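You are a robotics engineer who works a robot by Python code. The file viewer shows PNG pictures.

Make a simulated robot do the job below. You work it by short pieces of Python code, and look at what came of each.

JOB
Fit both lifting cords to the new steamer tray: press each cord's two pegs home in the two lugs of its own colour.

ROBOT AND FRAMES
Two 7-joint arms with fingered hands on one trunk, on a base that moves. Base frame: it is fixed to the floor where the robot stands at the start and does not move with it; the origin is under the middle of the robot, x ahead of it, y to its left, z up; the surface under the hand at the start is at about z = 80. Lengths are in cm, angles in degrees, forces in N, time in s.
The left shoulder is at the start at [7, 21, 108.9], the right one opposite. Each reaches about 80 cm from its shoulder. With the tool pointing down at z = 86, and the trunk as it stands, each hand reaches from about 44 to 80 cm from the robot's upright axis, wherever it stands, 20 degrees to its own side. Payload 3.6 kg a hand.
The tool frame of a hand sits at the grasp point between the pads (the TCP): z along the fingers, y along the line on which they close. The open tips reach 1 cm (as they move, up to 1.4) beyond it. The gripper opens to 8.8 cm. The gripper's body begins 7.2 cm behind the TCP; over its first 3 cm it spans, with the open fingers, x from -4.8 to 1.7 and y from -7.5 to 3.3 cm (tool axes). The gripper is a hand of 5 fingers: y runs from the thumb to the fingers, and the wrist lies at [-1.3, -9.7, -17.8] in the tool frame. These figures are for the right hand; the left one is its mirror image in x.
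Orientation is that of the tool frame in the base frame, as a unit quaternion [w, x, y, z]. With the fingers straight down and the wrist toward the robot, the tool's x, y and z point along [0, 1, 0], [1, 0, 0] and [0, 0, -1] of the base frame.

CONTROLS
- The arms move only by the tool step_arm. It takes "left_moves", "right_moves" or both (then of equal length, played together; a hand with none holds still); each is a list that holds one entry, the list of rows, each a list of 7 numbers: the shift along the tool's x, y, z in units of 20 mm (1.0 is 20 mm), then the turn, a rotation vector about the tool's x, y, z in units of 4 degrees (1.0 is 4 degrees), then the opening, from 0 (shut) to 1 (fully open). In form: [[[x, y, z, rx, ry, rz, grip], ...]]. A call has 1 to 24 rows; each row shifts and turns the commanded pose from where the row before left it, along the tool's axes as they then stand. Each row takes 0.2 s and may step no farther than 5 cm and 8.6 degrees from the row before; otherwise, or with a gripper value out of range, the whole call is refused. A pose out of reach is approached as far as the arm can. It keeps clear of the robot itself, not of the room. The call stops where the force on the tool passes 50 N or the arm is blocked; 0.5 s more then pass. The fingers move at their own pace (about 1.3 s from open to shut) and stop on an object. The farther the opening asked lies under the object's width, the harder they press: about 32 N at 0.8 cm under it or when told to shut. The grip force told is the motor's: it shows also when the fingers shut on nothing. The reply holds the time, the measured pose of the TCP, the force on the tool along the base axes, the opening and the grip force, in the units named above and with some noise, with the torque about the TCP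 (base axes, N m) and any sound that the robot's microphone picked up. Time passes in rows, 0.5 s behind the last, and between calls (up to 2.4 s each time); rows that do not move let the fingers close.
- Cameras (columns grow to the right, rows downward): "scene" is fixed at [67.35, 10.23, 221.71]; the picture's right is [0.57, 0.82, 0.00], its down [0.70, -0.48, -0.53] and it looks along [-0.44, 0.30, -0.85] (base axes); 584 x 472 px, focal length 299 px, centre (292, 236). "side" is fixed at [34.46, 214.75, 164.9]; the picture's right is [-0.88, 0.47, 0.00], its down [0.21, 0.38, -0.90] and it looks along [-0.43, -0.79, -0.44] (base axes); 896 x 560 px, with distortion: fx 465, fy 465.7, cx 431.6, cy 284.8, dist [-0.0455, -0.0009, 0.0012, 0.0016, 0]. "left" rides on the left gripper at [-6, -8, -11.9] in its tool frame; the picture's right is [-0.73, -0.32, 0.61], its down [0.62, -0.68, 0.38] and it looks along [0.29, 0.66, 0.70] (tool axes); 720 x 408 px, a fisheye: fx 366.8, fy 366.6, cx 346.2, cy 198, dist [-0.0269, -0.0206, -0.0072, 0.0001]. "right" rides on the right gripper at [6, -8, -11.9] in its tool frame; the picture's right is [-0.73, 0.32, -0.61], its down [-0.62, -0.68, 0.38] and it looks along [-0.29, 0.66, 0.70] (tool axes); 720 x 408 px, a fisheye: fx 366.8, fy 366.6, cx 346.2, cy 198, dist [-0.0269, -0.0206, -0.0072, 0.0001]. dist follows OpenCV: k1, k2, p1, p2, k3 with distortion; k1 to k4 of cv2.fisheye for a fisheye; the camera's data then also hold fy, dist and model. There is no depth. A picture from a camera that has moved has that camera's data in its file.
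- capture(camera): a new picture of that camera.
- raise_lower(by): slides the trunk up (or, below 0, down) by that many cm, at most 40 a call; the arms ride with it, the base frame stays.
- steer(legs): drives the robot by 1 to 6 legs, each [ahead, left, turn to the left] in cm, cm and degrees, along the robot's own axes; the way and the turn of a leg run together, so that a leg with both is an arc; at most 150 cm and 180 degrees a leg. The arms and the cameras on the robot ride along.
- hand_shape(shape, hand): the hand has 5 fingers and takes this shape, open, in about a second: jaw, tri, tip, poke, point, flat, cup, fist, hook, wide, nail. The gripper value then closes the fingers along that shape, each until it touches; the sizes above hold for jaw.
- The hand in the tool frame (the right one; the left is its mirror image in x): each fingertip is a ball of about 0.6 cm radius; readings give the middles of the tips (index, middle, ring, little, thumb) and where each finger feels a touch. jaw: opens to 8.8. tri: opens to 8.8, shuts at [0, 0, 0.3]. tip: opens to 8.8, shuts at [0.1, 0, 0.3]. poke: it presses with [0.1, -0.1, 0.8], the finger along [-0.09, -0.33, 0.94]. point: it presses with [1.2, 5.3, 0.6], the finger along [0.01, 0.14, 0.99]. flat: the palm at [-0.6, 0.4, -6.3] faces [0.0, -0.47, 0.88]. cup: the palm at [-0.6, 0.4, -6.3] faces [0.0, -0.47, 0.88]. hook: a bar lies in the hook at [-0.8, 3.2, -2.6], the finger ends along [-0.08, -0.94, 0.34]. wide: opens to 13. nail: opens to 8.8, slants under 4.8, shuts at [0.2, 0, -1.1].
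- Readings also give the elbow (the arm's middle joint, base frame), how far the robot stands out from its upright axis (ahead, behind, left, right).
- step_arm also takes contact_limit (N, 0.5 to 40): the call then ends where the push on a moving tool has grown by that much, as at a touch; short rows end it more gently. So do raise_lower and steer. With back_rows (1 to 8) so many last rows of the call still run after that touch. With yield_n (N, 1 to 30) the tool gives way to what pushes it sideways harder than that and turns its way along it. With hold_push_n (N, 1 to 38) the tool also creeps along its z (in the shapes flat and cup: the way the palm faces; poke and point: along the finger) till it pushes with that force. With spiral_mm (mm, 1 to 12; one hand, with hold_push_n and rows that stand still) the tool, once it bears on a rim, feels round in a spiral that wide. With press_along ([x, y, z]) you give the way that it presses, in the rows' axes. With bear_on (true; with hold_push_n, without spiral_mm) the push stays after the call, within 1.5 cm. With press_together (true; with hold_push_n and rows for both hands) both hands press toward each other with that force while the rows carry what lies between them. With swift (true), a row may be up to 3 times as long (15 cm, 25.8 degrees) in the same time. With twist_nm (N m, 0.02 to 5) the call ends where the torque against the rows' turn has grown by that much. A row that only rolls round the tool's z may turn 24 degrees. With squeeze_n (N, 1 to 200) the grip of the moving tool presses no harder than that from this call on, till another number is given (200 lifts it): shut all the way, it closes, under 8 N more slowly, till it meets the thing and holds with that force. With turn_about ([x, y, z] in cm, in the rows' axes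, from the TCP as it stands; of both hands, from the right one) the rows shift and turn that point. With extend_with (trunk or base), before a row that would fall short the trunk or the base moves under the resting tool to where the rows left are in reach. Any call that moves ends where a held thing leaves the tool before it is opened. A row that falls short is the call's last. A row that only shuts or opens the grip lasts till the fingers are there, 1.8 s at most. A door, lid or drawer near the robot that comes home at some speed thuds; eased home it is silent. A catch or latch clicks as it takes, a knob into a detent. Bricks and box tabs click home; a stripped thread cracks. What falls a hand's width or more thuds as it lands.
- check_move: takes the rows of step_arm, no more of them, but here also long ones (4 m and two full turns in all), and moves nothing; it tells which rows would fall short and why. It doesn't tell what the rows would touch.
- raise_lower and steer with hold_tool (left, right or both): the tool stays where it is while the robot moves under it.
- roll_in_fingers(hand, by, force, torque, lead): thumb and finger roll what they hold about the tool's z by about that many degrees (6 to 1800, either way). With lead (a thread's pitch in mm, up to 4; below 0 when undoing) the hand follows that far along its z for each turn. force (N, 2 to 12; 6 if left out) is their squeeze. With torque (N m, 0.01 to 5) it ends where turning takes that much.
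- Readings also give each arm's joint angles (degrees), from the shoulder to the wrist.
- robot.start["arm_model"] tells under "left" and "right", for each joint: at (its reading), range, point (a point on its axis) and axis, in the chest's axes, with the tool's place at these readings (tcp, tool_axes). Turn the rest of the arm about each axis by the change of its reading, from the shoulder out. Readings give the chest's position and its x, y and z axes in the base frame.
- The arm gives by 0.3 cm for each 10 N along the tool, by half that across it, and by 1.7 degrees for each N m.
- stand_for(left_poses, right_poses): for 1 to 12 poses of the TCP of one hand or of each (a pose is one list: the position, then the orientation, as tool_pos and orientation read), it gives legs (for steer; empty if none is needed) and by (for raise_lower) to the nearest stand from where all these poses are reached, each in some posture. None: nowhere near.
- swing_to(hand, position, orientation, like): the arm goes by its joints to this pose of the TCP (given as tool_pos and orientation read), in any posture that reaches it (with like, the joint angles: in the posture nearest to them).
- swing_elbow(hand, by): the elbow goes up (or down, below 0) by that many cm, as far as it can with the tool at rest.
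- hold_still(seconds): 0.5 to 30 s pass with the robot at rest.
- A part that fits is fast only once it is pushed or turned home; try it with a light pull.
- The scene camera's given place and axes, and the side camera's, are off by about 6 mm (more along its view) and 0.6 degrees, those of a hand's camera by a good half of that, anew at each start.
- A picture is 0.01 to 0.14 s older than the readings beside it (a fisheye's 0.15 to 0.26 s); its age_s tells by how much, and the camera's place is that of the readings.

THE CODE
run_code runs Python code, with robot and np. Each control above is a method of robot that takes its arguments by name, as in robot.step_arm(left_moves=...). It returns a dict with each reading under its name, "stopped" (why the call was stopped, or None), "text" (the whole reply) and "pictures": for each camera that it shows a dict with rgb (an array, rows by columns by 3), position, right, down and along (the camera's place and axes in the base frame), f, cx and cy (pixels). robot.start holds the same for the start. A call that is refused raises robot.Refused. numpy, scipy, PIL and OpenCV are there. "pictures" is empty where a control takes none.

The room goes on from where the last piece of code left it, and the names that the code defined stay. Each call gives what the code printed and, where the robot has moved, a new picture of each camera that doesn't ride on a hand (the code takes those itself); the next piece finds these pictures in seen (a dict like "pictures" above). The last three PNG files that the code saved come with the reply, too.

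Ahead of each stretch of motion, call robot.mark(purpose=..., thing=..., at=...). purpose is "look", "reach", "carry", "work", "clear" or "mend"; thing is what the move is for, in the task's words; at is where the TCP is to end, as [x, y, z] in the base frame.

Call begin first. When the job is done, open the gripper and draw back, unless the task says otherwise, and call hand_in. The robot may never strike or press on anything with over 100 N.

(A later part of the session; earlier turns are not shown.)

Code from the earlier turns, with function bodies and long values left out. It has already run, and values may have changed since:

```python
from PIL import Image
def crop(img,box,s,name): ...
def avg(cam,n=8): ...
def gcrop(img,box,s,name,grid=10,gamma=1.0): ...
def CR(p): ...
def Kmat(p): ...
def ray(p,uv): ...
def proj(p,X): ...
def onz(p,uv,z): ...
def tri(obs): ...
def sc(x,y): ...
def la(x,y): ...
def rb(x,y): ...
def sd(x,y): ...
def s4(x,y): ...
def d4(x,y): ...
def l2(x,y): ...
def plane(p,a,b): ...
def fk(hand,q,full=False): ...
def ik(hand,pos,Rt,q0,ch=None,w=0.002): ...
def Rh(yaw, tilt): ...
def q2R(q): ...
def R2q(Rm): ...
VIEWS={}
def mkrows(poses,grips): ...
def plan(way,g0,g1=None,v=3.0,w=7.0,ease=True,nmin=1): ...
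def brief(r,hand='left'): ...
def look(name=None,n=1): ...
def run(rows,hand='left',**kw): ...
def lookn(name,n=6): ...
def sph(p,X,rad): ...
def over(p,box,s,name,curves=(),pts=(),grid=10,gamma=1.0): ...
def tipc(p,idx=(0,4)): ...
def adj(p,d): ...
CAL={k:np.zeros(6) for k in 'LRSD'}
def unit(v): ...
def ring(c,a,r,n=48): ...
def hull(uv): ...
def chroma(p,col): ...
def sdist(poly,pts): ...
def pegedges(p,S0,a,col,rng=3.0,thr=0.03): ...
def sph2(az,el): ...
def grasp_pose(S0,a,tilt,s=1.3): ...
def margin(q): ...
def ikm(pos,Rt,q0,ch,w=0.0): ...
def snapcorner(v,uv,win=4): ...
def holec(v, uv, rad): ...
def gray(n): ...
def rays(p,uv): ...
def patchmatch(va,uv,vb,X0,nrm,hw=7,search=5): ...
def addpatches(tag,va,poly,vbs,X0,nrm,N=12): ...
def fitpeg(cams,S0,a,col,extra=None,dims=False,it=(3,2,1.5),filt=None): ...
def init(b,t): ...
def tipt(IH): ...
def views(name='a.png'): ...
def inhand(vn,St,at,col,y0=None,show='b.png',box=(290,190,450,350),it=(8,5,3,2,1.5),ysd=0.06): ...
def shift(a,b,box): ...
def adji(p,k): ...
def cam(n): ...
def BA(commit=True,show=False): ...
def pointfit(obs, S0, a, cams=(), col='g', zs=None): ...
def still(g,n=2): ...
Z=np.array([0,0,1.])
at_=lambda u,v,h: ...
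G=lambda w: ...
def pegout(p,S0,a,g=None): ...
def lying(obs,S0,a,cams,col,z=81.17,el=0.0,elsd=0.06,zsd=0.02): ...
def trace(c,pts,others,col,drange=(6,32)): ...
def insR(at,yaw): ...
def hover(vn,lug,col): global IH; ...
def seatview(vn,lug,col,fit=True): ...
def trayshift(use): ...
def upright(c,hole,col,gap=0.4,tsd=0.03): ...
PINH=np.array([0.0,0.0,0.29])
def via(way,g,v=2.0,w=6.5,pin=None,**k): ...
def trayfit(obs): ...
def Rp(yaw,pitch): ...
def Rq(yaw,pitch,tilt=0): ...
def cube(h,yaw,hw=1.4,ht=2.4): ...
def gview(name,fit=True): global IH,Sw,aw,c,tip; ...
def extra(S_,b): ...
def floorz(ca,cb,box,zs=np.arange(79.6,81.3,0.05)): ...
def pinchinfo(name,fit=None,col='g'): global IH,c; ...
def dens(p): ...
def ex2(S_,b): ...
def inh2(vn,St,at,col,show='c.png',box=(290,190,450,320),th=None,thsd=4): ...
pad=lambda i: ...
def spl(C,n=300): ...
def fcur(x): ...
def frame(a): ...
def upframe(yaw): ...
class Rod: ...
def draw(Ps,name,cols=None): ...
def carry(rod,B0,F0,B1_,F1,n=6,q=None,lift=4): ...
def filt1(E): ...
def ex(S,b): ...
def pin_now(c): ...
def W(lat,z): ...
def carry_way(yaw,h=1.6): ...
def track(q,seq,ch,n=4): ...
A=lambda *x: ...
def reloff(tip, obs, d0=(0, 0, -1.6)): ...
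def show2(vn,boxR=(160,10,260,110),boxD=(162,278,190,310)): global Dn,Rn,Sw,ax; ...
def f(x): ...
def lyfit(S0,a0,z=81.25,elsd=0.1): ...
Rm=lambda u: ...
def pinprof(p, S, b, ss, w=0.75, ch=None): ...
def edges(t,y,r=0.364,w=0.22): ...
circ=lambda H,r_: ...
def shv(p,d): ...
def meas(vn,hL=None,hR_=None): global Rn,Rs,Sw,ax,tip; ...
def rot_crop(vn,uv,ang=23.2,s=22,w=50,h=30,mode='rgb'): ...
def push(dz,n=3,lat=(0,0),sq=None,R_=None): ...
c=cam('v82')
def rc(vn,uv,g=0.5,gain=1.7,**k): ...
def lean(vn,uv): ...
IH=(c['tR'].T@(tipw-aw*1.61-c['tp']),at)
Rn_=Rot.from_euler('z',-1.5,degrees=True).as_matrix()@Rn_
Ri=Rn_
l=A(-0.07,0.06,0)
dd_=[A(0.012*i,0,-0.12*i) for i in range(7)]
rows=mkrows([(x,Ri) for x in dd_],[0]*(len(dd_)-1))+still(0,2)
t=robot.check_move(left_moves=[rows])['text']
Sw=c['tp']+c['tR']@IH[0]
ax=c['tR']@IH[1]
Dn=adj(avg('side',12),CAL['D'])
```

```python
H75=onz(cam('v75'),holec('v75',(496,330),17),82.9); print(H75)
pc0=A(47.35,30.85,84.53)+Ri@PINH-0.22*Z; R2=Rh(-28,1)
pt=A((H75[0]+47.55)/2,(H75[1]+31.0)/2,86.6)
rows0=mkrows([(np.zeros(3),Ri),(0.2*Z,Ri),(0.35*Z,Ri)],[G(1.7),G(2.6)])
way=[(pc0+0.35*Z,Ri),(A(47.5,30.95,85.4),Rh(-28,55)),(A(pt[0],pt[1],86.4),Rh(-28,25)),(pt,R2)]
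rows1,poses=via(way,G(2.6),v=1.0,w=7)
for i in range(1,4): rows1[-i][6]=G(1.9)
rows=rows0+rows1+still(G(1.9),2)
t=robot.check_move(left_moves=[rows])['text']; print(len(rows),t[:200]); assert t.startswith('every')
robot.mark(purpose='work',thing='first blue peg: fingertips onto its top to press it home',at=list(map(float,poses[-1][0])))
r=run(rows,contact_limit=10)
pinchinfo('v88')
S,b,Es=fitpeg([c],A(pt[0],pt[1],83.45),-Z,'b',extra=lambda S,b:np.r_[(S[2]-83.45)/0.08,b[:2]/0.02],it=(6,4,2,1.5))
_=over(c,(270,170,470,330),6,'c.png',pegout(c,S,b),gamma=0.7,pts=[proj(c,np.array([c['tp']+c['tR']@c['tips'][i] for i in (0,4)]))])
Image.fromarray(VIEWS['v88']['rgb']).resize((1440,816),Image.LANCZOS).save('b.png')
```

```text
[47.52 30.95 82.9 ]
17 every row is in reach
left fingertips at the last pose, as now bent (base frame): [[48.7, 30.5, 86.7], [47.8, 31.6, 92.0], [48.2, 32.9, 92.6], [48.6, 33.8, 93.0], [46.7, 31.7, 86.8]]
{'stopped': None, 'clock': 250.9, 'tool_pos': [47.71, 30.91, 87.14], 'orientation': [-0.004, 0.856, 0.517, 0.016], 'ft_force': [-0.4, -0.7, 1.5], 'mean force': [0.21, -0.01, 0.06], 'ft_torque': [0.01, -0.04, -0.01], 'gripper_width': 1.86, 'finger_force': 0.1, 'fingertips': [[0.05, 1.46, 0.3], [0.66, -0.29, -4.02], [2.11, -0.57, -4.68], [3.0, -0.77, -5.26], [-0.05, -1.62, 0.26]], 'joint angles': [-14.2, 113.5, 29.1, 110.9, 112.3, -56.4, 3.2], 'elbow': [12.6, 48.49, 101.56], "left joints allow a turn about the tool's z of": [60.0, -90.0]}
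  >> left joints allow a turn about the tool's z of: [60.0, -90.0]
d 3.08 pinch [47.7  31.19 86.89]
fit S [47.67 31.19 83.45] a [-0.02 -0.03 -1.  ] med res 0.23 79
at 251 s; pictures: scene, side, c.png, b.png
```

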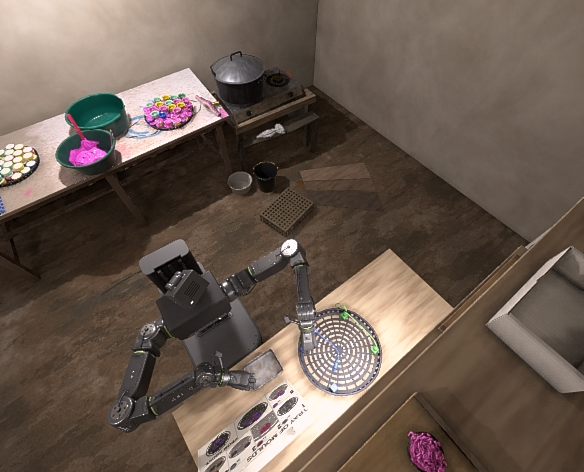

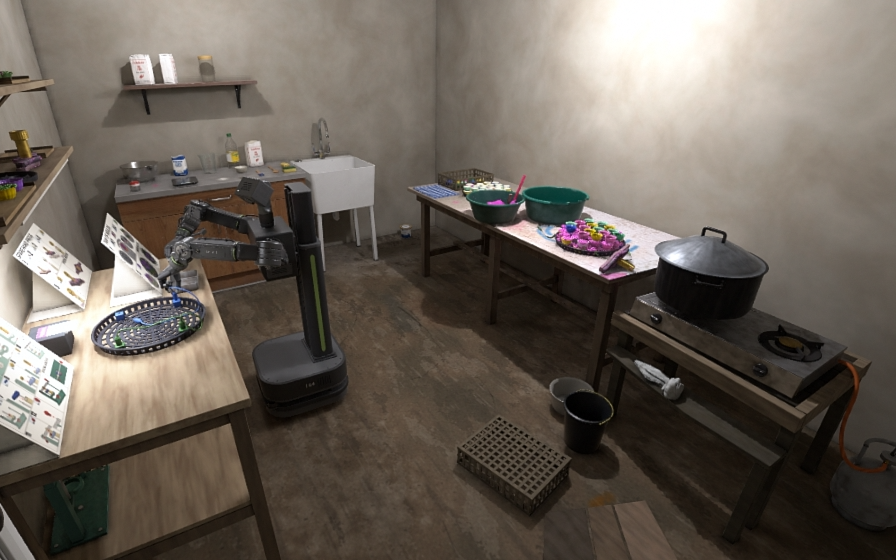

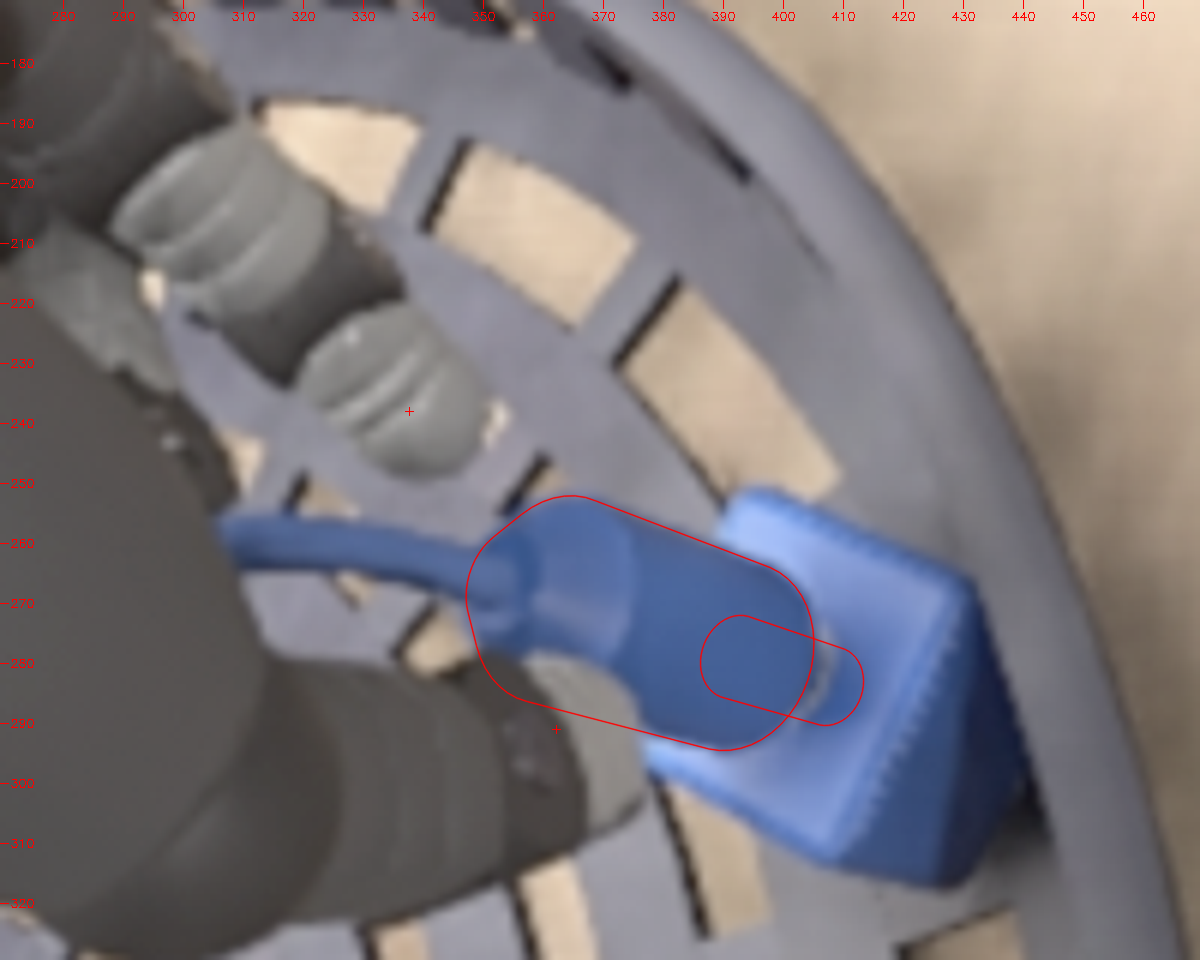

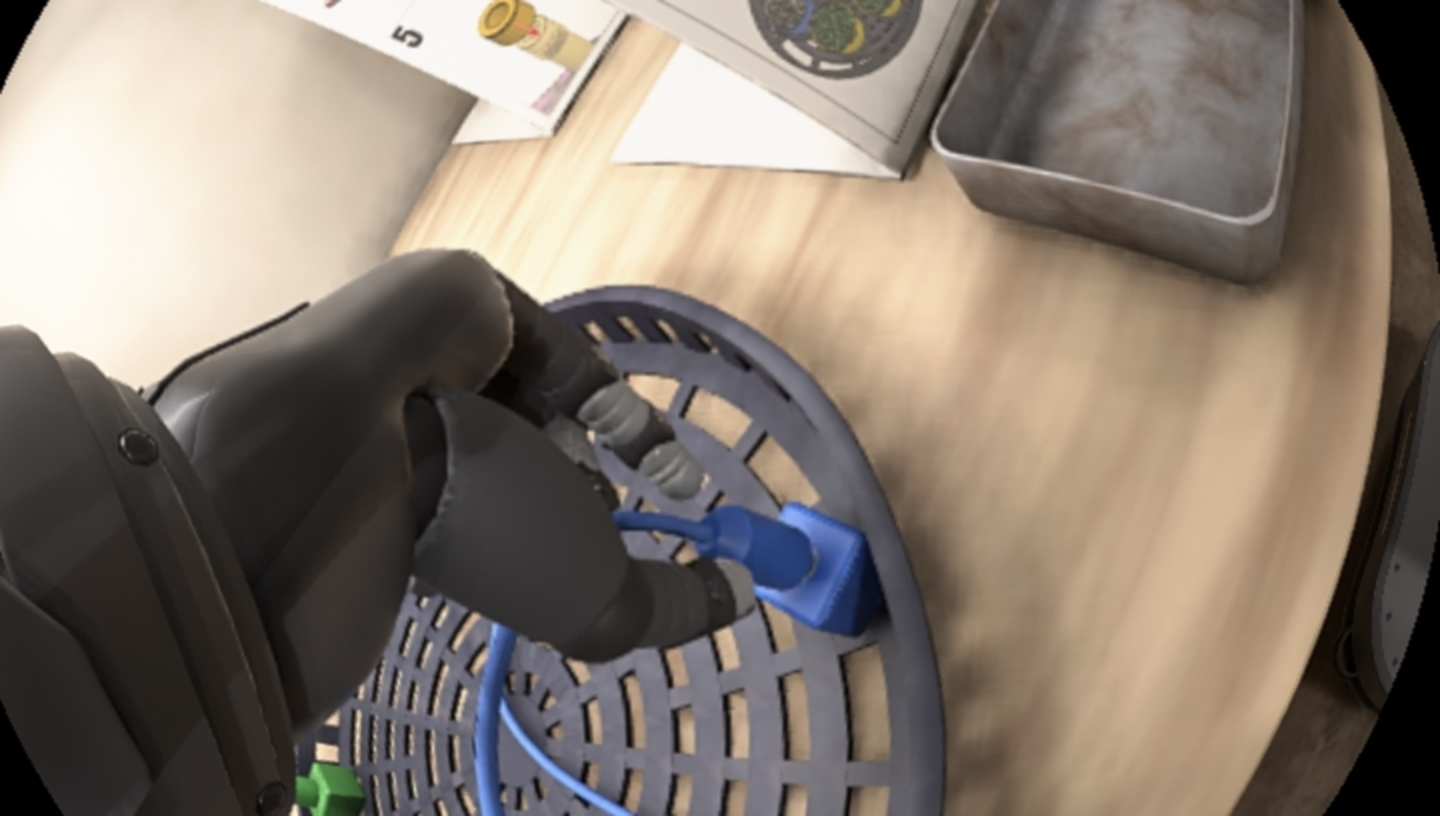

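```python
robot.mark(purpose='work',thing='press the first blue peg home',at=[47.7,30.95,85.9])
rows=mkrows([(np.zeros(3),R2),(A(0,0.05,-0.25),R2),(A(0,0.06,-0.45),R2)],[G(1.3),G(0.8)])+still(0,2)+mkrows([(-0.15*i*Z,R2) for i in range(4)],[0]*3)+still(0,3)
r=run(rows,squeeze_n=20)
pinchinfo('v89')
_=over(c,(270,170,470,330),6,'c.png',pegout(c,S,b),gamma=0.7,pts=[proj(c,np.array([c['tp']+c['tR']@c['tips'][i] for i in (0,4)]))])
```

```text
{'stopped': None, 'clock': 254.0, 'tool_pos': [47.75, 31.05, 86.49], 'orientation': [-0.005, 0.856, 0.516, 0.011], 'ft_force': [-1.0, 1.5, 9.8], 'mean force': [-0.24, 1.39, 9.57], 'ft_torque': [0.05, 0.06, -0.04], 'gripper_width': 1.27, 'finger_force': 5.0, 'fingertips': [[-0.1, 1.05, 0.33], [0.71, -0.23, -4.3], [2.11, -0.56, -4.93], [3.12, -0.52, -5.44], [0.01, -1.13, 0.17]], 'touch': [[-0.19, 0.73, 0.5], None, None, None, [-0.1, -0.85, 0.49]], 'joint angles': [-15.0, 113.4, 28.9, 110.6, 112.4, -56.0, 2.9], 'elbow': [12.9, 48.6, 101.55], "left joints allow a turn about the tool's z of": [60.0, -90.0]}
  >> left joints allow a turn about the tool's z of: [60.0, -90.0]
d 2.19 pinch [47.61 31.03 86.3 ]
0 [-0.09 -0.32  0.17] 0.37 world [-0.86  0.2  -0.46]
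4 [-0.11  0.28  0.32] 0.44 world [ 0.46 -0.5  -0.73]
at 254 s; pictures: scene, side, c.png
```

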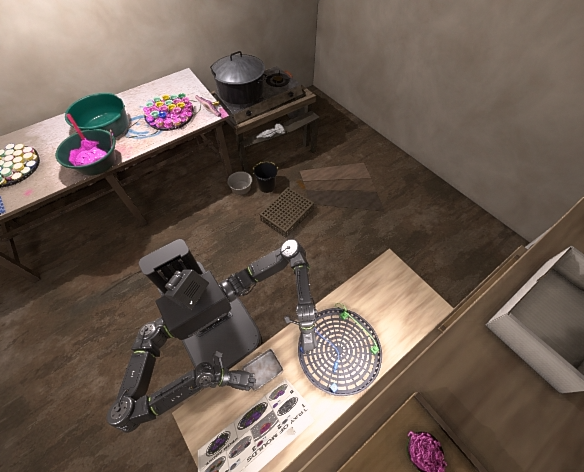

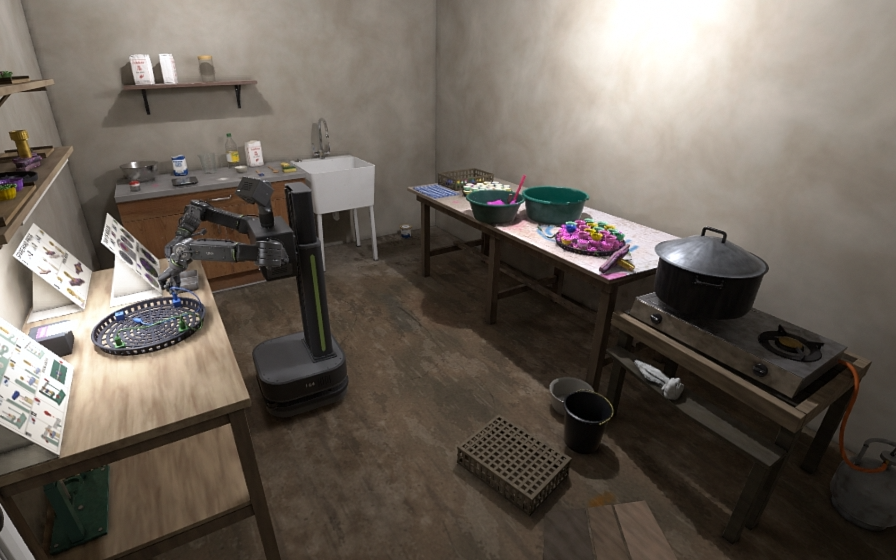

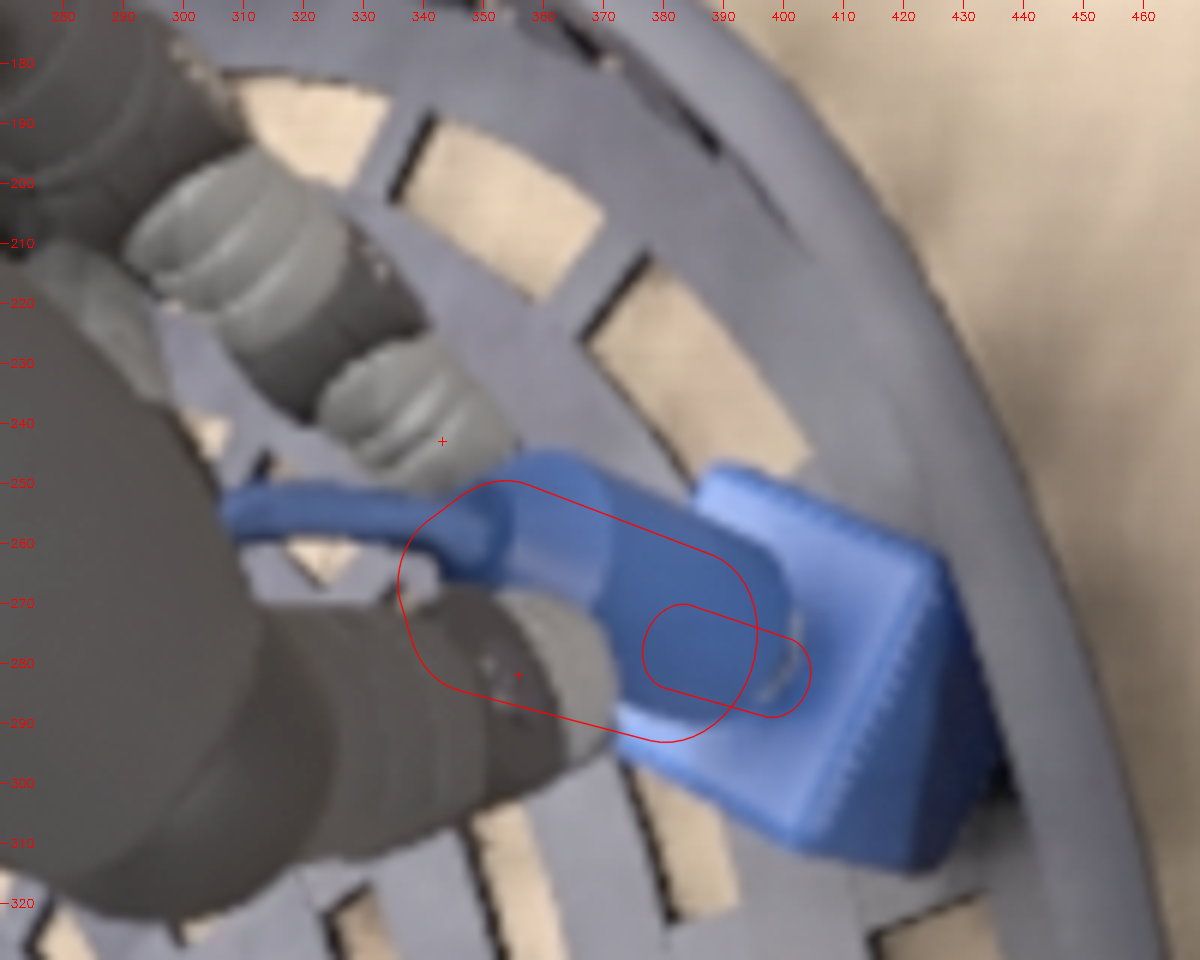

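```python
rows=mkrows([(np.array([0,0.0,-0.17*i]),R2) for i in range(8)],[0]*7)+still(0,3)
r=run(rows)
pinchinfo('v90')
_=over(c,(270,170,470,330),6,'c.png',pegout(c,S,b),gamma=0.7,pts=[proj(c,np.array([c['tp']+c['tR']@c['tips'][i] for i in (0,4)]))])
Sn,Dn=views('a.png')
Rn=adj(avg('right',8),CAL['R']); _=over(Rn,(140,0,360,150),6,'b.png',gamma=0.8)
```

```text
{'stopped': None, 'clock': 256.1, 'tool_pos': [47.62, 30.96, 85.87], 'orientation': [-0.003, 0.856, 0.516, 0.014], 'ft_force': [-0.3, -0.2, 18.5], 'mean force': [-0.31, 0.44, 19.03], 'ft_torque': [0.01, -0.02, 0.0], 'gripper_width': 1.38, 'finger_force': 5.1, 'fingertips': [[-0.1, 1.05, 0.33], [0.71, -0.23, -4.3], [2.11, -0.56, -4.93], [3.12, -0.52, -5.44], [0.09, -1.14, 0.27]], 'touch': [[-0.08, 0.8, 0.48], None, None, None, [-0.03, -0.8, 0.37]], 'joint angles': [-15.2, 112.7, 28.2, 111.6, 111.0, -54.8, 3.3], 'elbow': [13.14, 48.72, 100.77], "left joints allow a turn about the tool's z of": [70.0, -90.0]}
  >> left joints allow a turn about the tool's z of: [70.0, -90.0]
  >> heard: snap
d 2.2 pinch [47.59 31.03 85.6 ]
0 [ 0.02 -0.25  0.15] 0.29 world [-0.71  0.47 -0.52]
4 [-0.12  0.34  0.1 ] 0.37 world [ 0.66 -0.7  -0.27]
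at 256 s; pictures: scene, side, c.png, a.png, b.png
```

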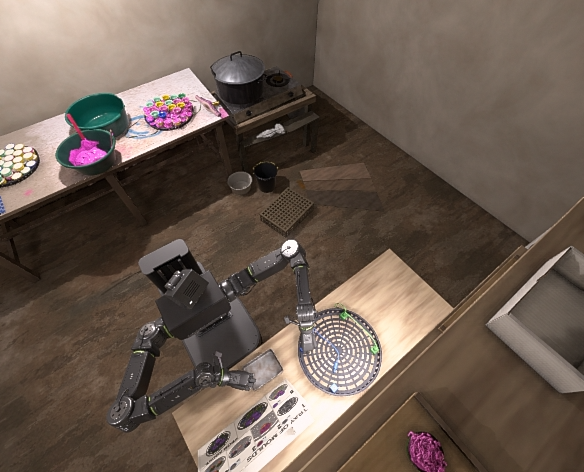

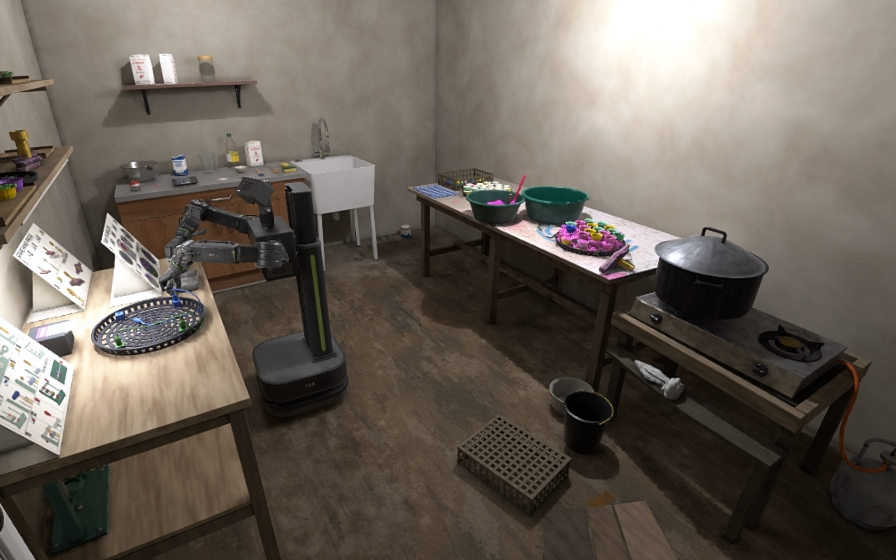

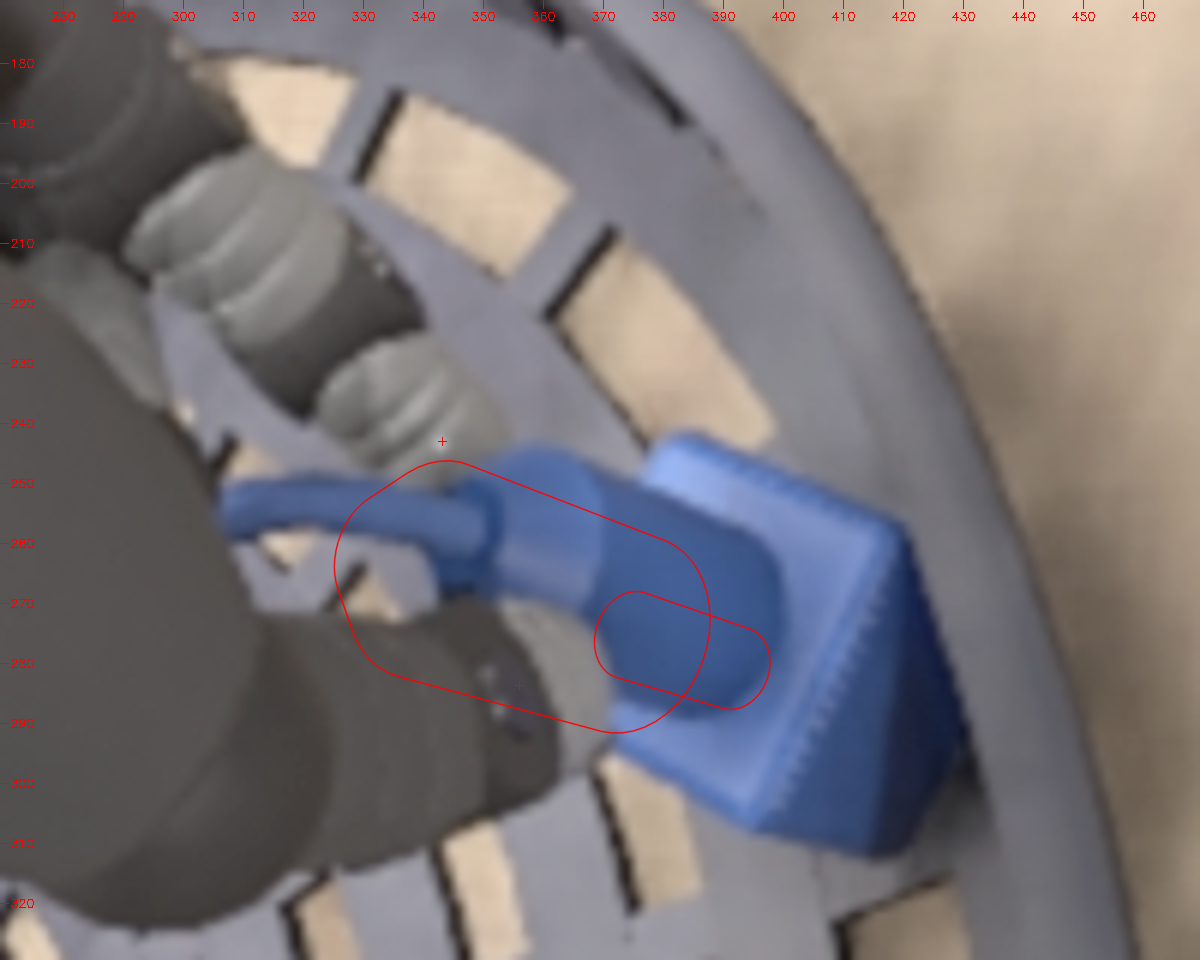

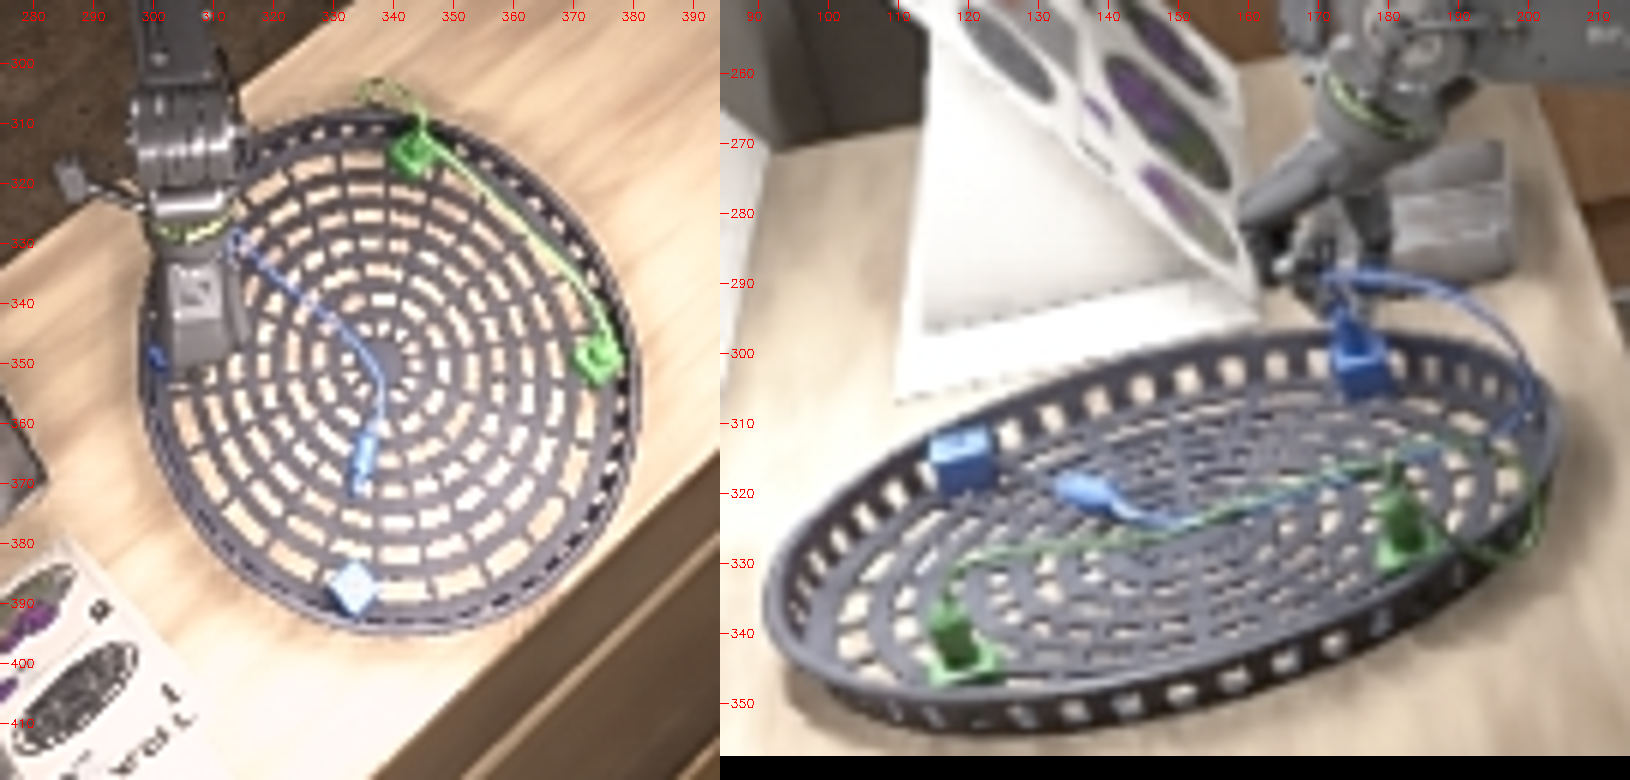

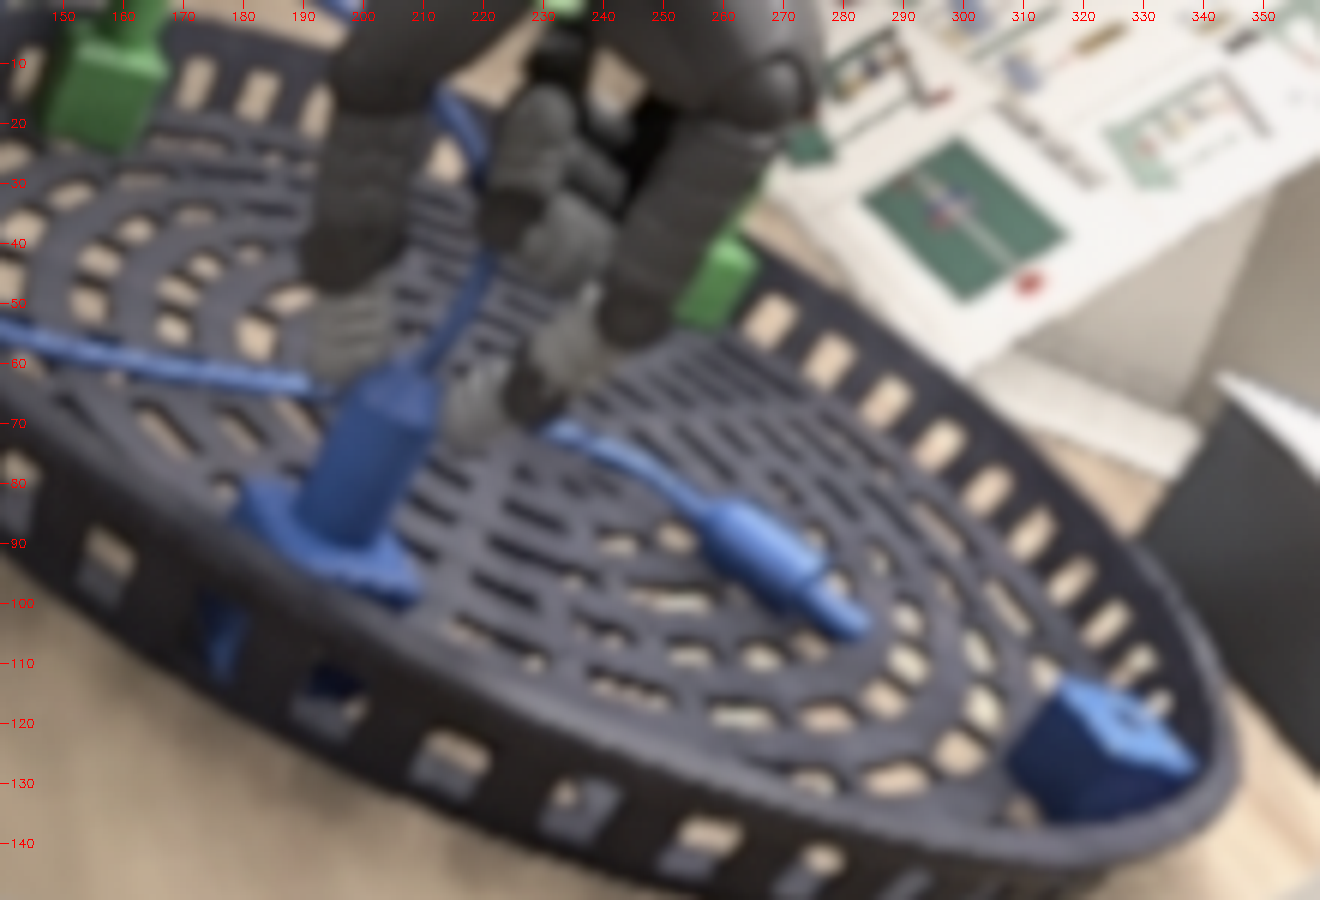

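```python
bk,_=tri([(Rn,(258,85)),(Sn,(335.8,362))]); tp_,_2=tri([(Rn,(282.5,104.5)),(Sn,(333.9,371.5))]); print(bk,_,tp_,_2)
Sb2,ab2=lying([],*init(A(*bk[:2],81.25),A(*tp_[:2],81.25)),[Rn],'b',z=81.3,elsd=0.05,zsd=0.1)
print('yaw',np.degrees(np.arctan2(ab2[0],-ab2[1])))
Sn=adj(avg('scene',10),CAL['S'])
i1=over(Rn,(240,65,300,125),12,'a.png',pegout(Rn,Sb2,ab2),gamma=0.8); i2=over(Sn,(320,350,350,380),24,'a.png',pegout(Sn,Sb2,ab2))
Image.fromarray(np.hstack([i1,i2])).save('b.png')
```

```text
[59.73 39.59 81.47] [array([0.2, 0.2]), array([ 0. , -0.8])] [62.5  36.27 81.26] [array([-0., -0.]), array([-0. ,  0.1])]
fit S [61.72 37.51 81.31] a [ 0.63 -0.78 -0.02] med res 0.27 55 
yaw 39.05828982761569
at 256 s; pictures: a.png, b.png
```

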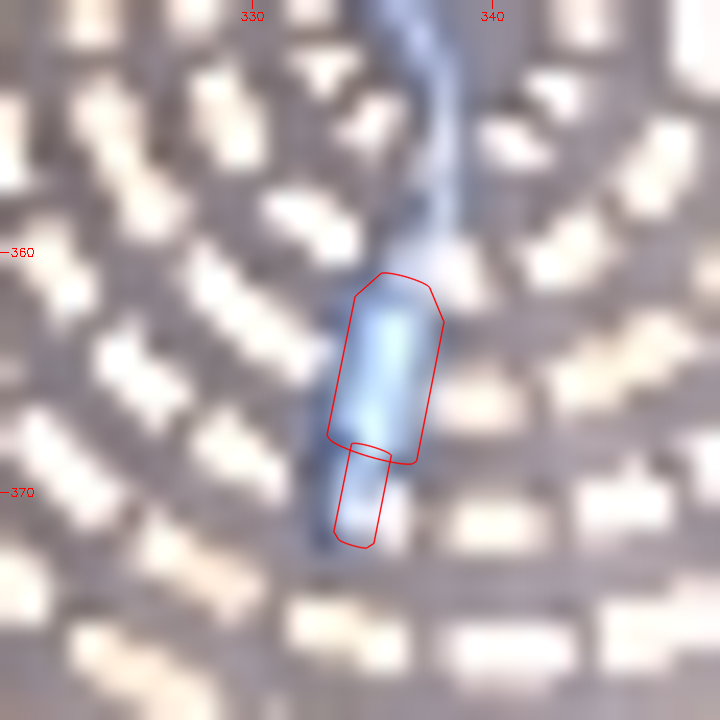

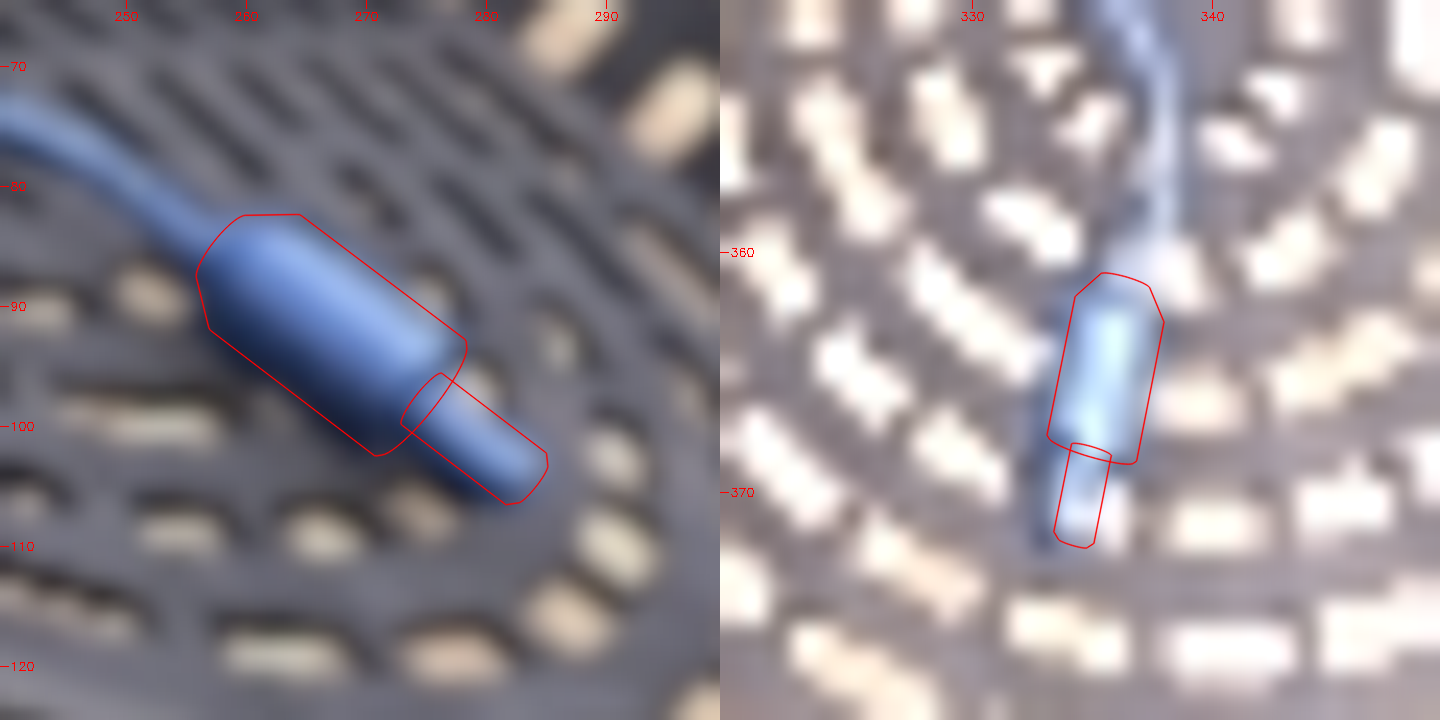

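```python
Rg=Rh(39,-30); gp=Sb2+[-0.15,-0.05,0]-ab2*1.25; gp[2]=81.25
pcur=A(47.65,31.0,84.75)
rows0=mkrows([(np.zeros(3),R2),(0.5*Z,R2),(1.0*Z,R2),(1.4*Z,R2)],[0,G(1.4),G(2.6)])
way=[(pcur+1.4*Z,R2),(A(47.9,29.3,88.0),Rh(-27,2)),(A(52,29.5,89.0),Rh(-12,-4)),(A(58.5,35,87.3),Rh(22,-21)),(gp+[0,0,3.2],Rg),(gp+1.9*Z,Rg)]
rows1,poses=via(way,G(2.7),v=2.0,w=7)
rows=rows0+rows1+still(G(2.7),2)
t=robot.check_move(left_moves=[rows])['text']; print(len(rows),t[:200]); assert t.startswith('every')
robot.mark(purpose='clear',thing='first blue peg',at=[47.9,29.3,88.3])
k=7; r=run(rows[:k])
robot.mark(purpose='reach',thing='second blue peg',at=list(map(float,gp+0.25*Z)))
r=run(rows[k:])
pinchinfo('v91')
Image.fromarray(VIEWS['v91']['rgb']).resize((1440,816),Image.LANCZOS).save('b.png')
_=over(c,(290,190,470,350),6,'c.png',pegout(c,Sb2,ab2),gamma=0.8)
Sn,Dn=views('a.png')
```

```text
21 every row is in reach
left fingertips at the last pose, as now bent (base frame): [[61.7, 39.1, 83.3], [58.8, 40.6, 86.9], [57.6, 41.6, 86.7], [56.9, 42.5, 86.6], [59.9, 38.0, 83.3]]
{'stopped': None, 'clock': 258.1, 'tool_pos': [49.94, 29.51, 88.93], 'orientation': [0.007, 0.811, 0.585, -0.006], 'ft_force': [0.3, 0.1, -0.6], 'ft_torque': [0.0, 0.02, 0.02], 'gripper_width': 2.42, 'finger_force': 0.0, 'fingertips': [[-0.02, 1.98, 0.47], [0.65, -0.33, -4.09], [2.07, -0.59, -4.66], [3.01, -0.64, -5.17], [-0.03, -1.96, 0.25]], 'joint angles': [-17.2, 121.6, 30.4, 106.7, 114.0, -53.6, 14.3], 'elbow': [14.55, 46.72, 105.22], "left joints allow a turn about the tool's z of": [70.0, -80.0]}
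  >> left joints allow a turn about the tool's z of: [70.0, -80.0]
{'stopped': None, 'clock': 260.9, 'tool_pos': [60.64, 38.66, 83.62], 'orientation': [0.235, 0.417, 0.871, -0.107], 'ft_force': [-0.3, -0.9, 0.1], 'mean force': [0.51, 0.27, -0.06], 'ft_torque': [-0.03, -0.01, -0.05], 'gripper_width': 2.42, 'finger_force': 0.0, 'fingertips': [[-0.02, 1.98, 0.47], [0.65, -0.33, -4.09], [2.07, -0.59, -4.66], [3.01, -0.64, -5.17], [-0.03, -1.96, 0.25]], 'joint angles': [-26.2, 131.2, 12.0, 94.5, 98.5, -27.9, 81.3], 'elbow': [18.54, 43.84, 106.75], "left joints allow a turn about the tool's z of": [80.0, -70.0]}
  >> left joints allow a turn about the tool's z of: [80.0, -70.0]
d 3.95 pinch [60.9  38.62 83.35]
at 261 s; pictures: scene, side, b.png, c.png, a.png
```

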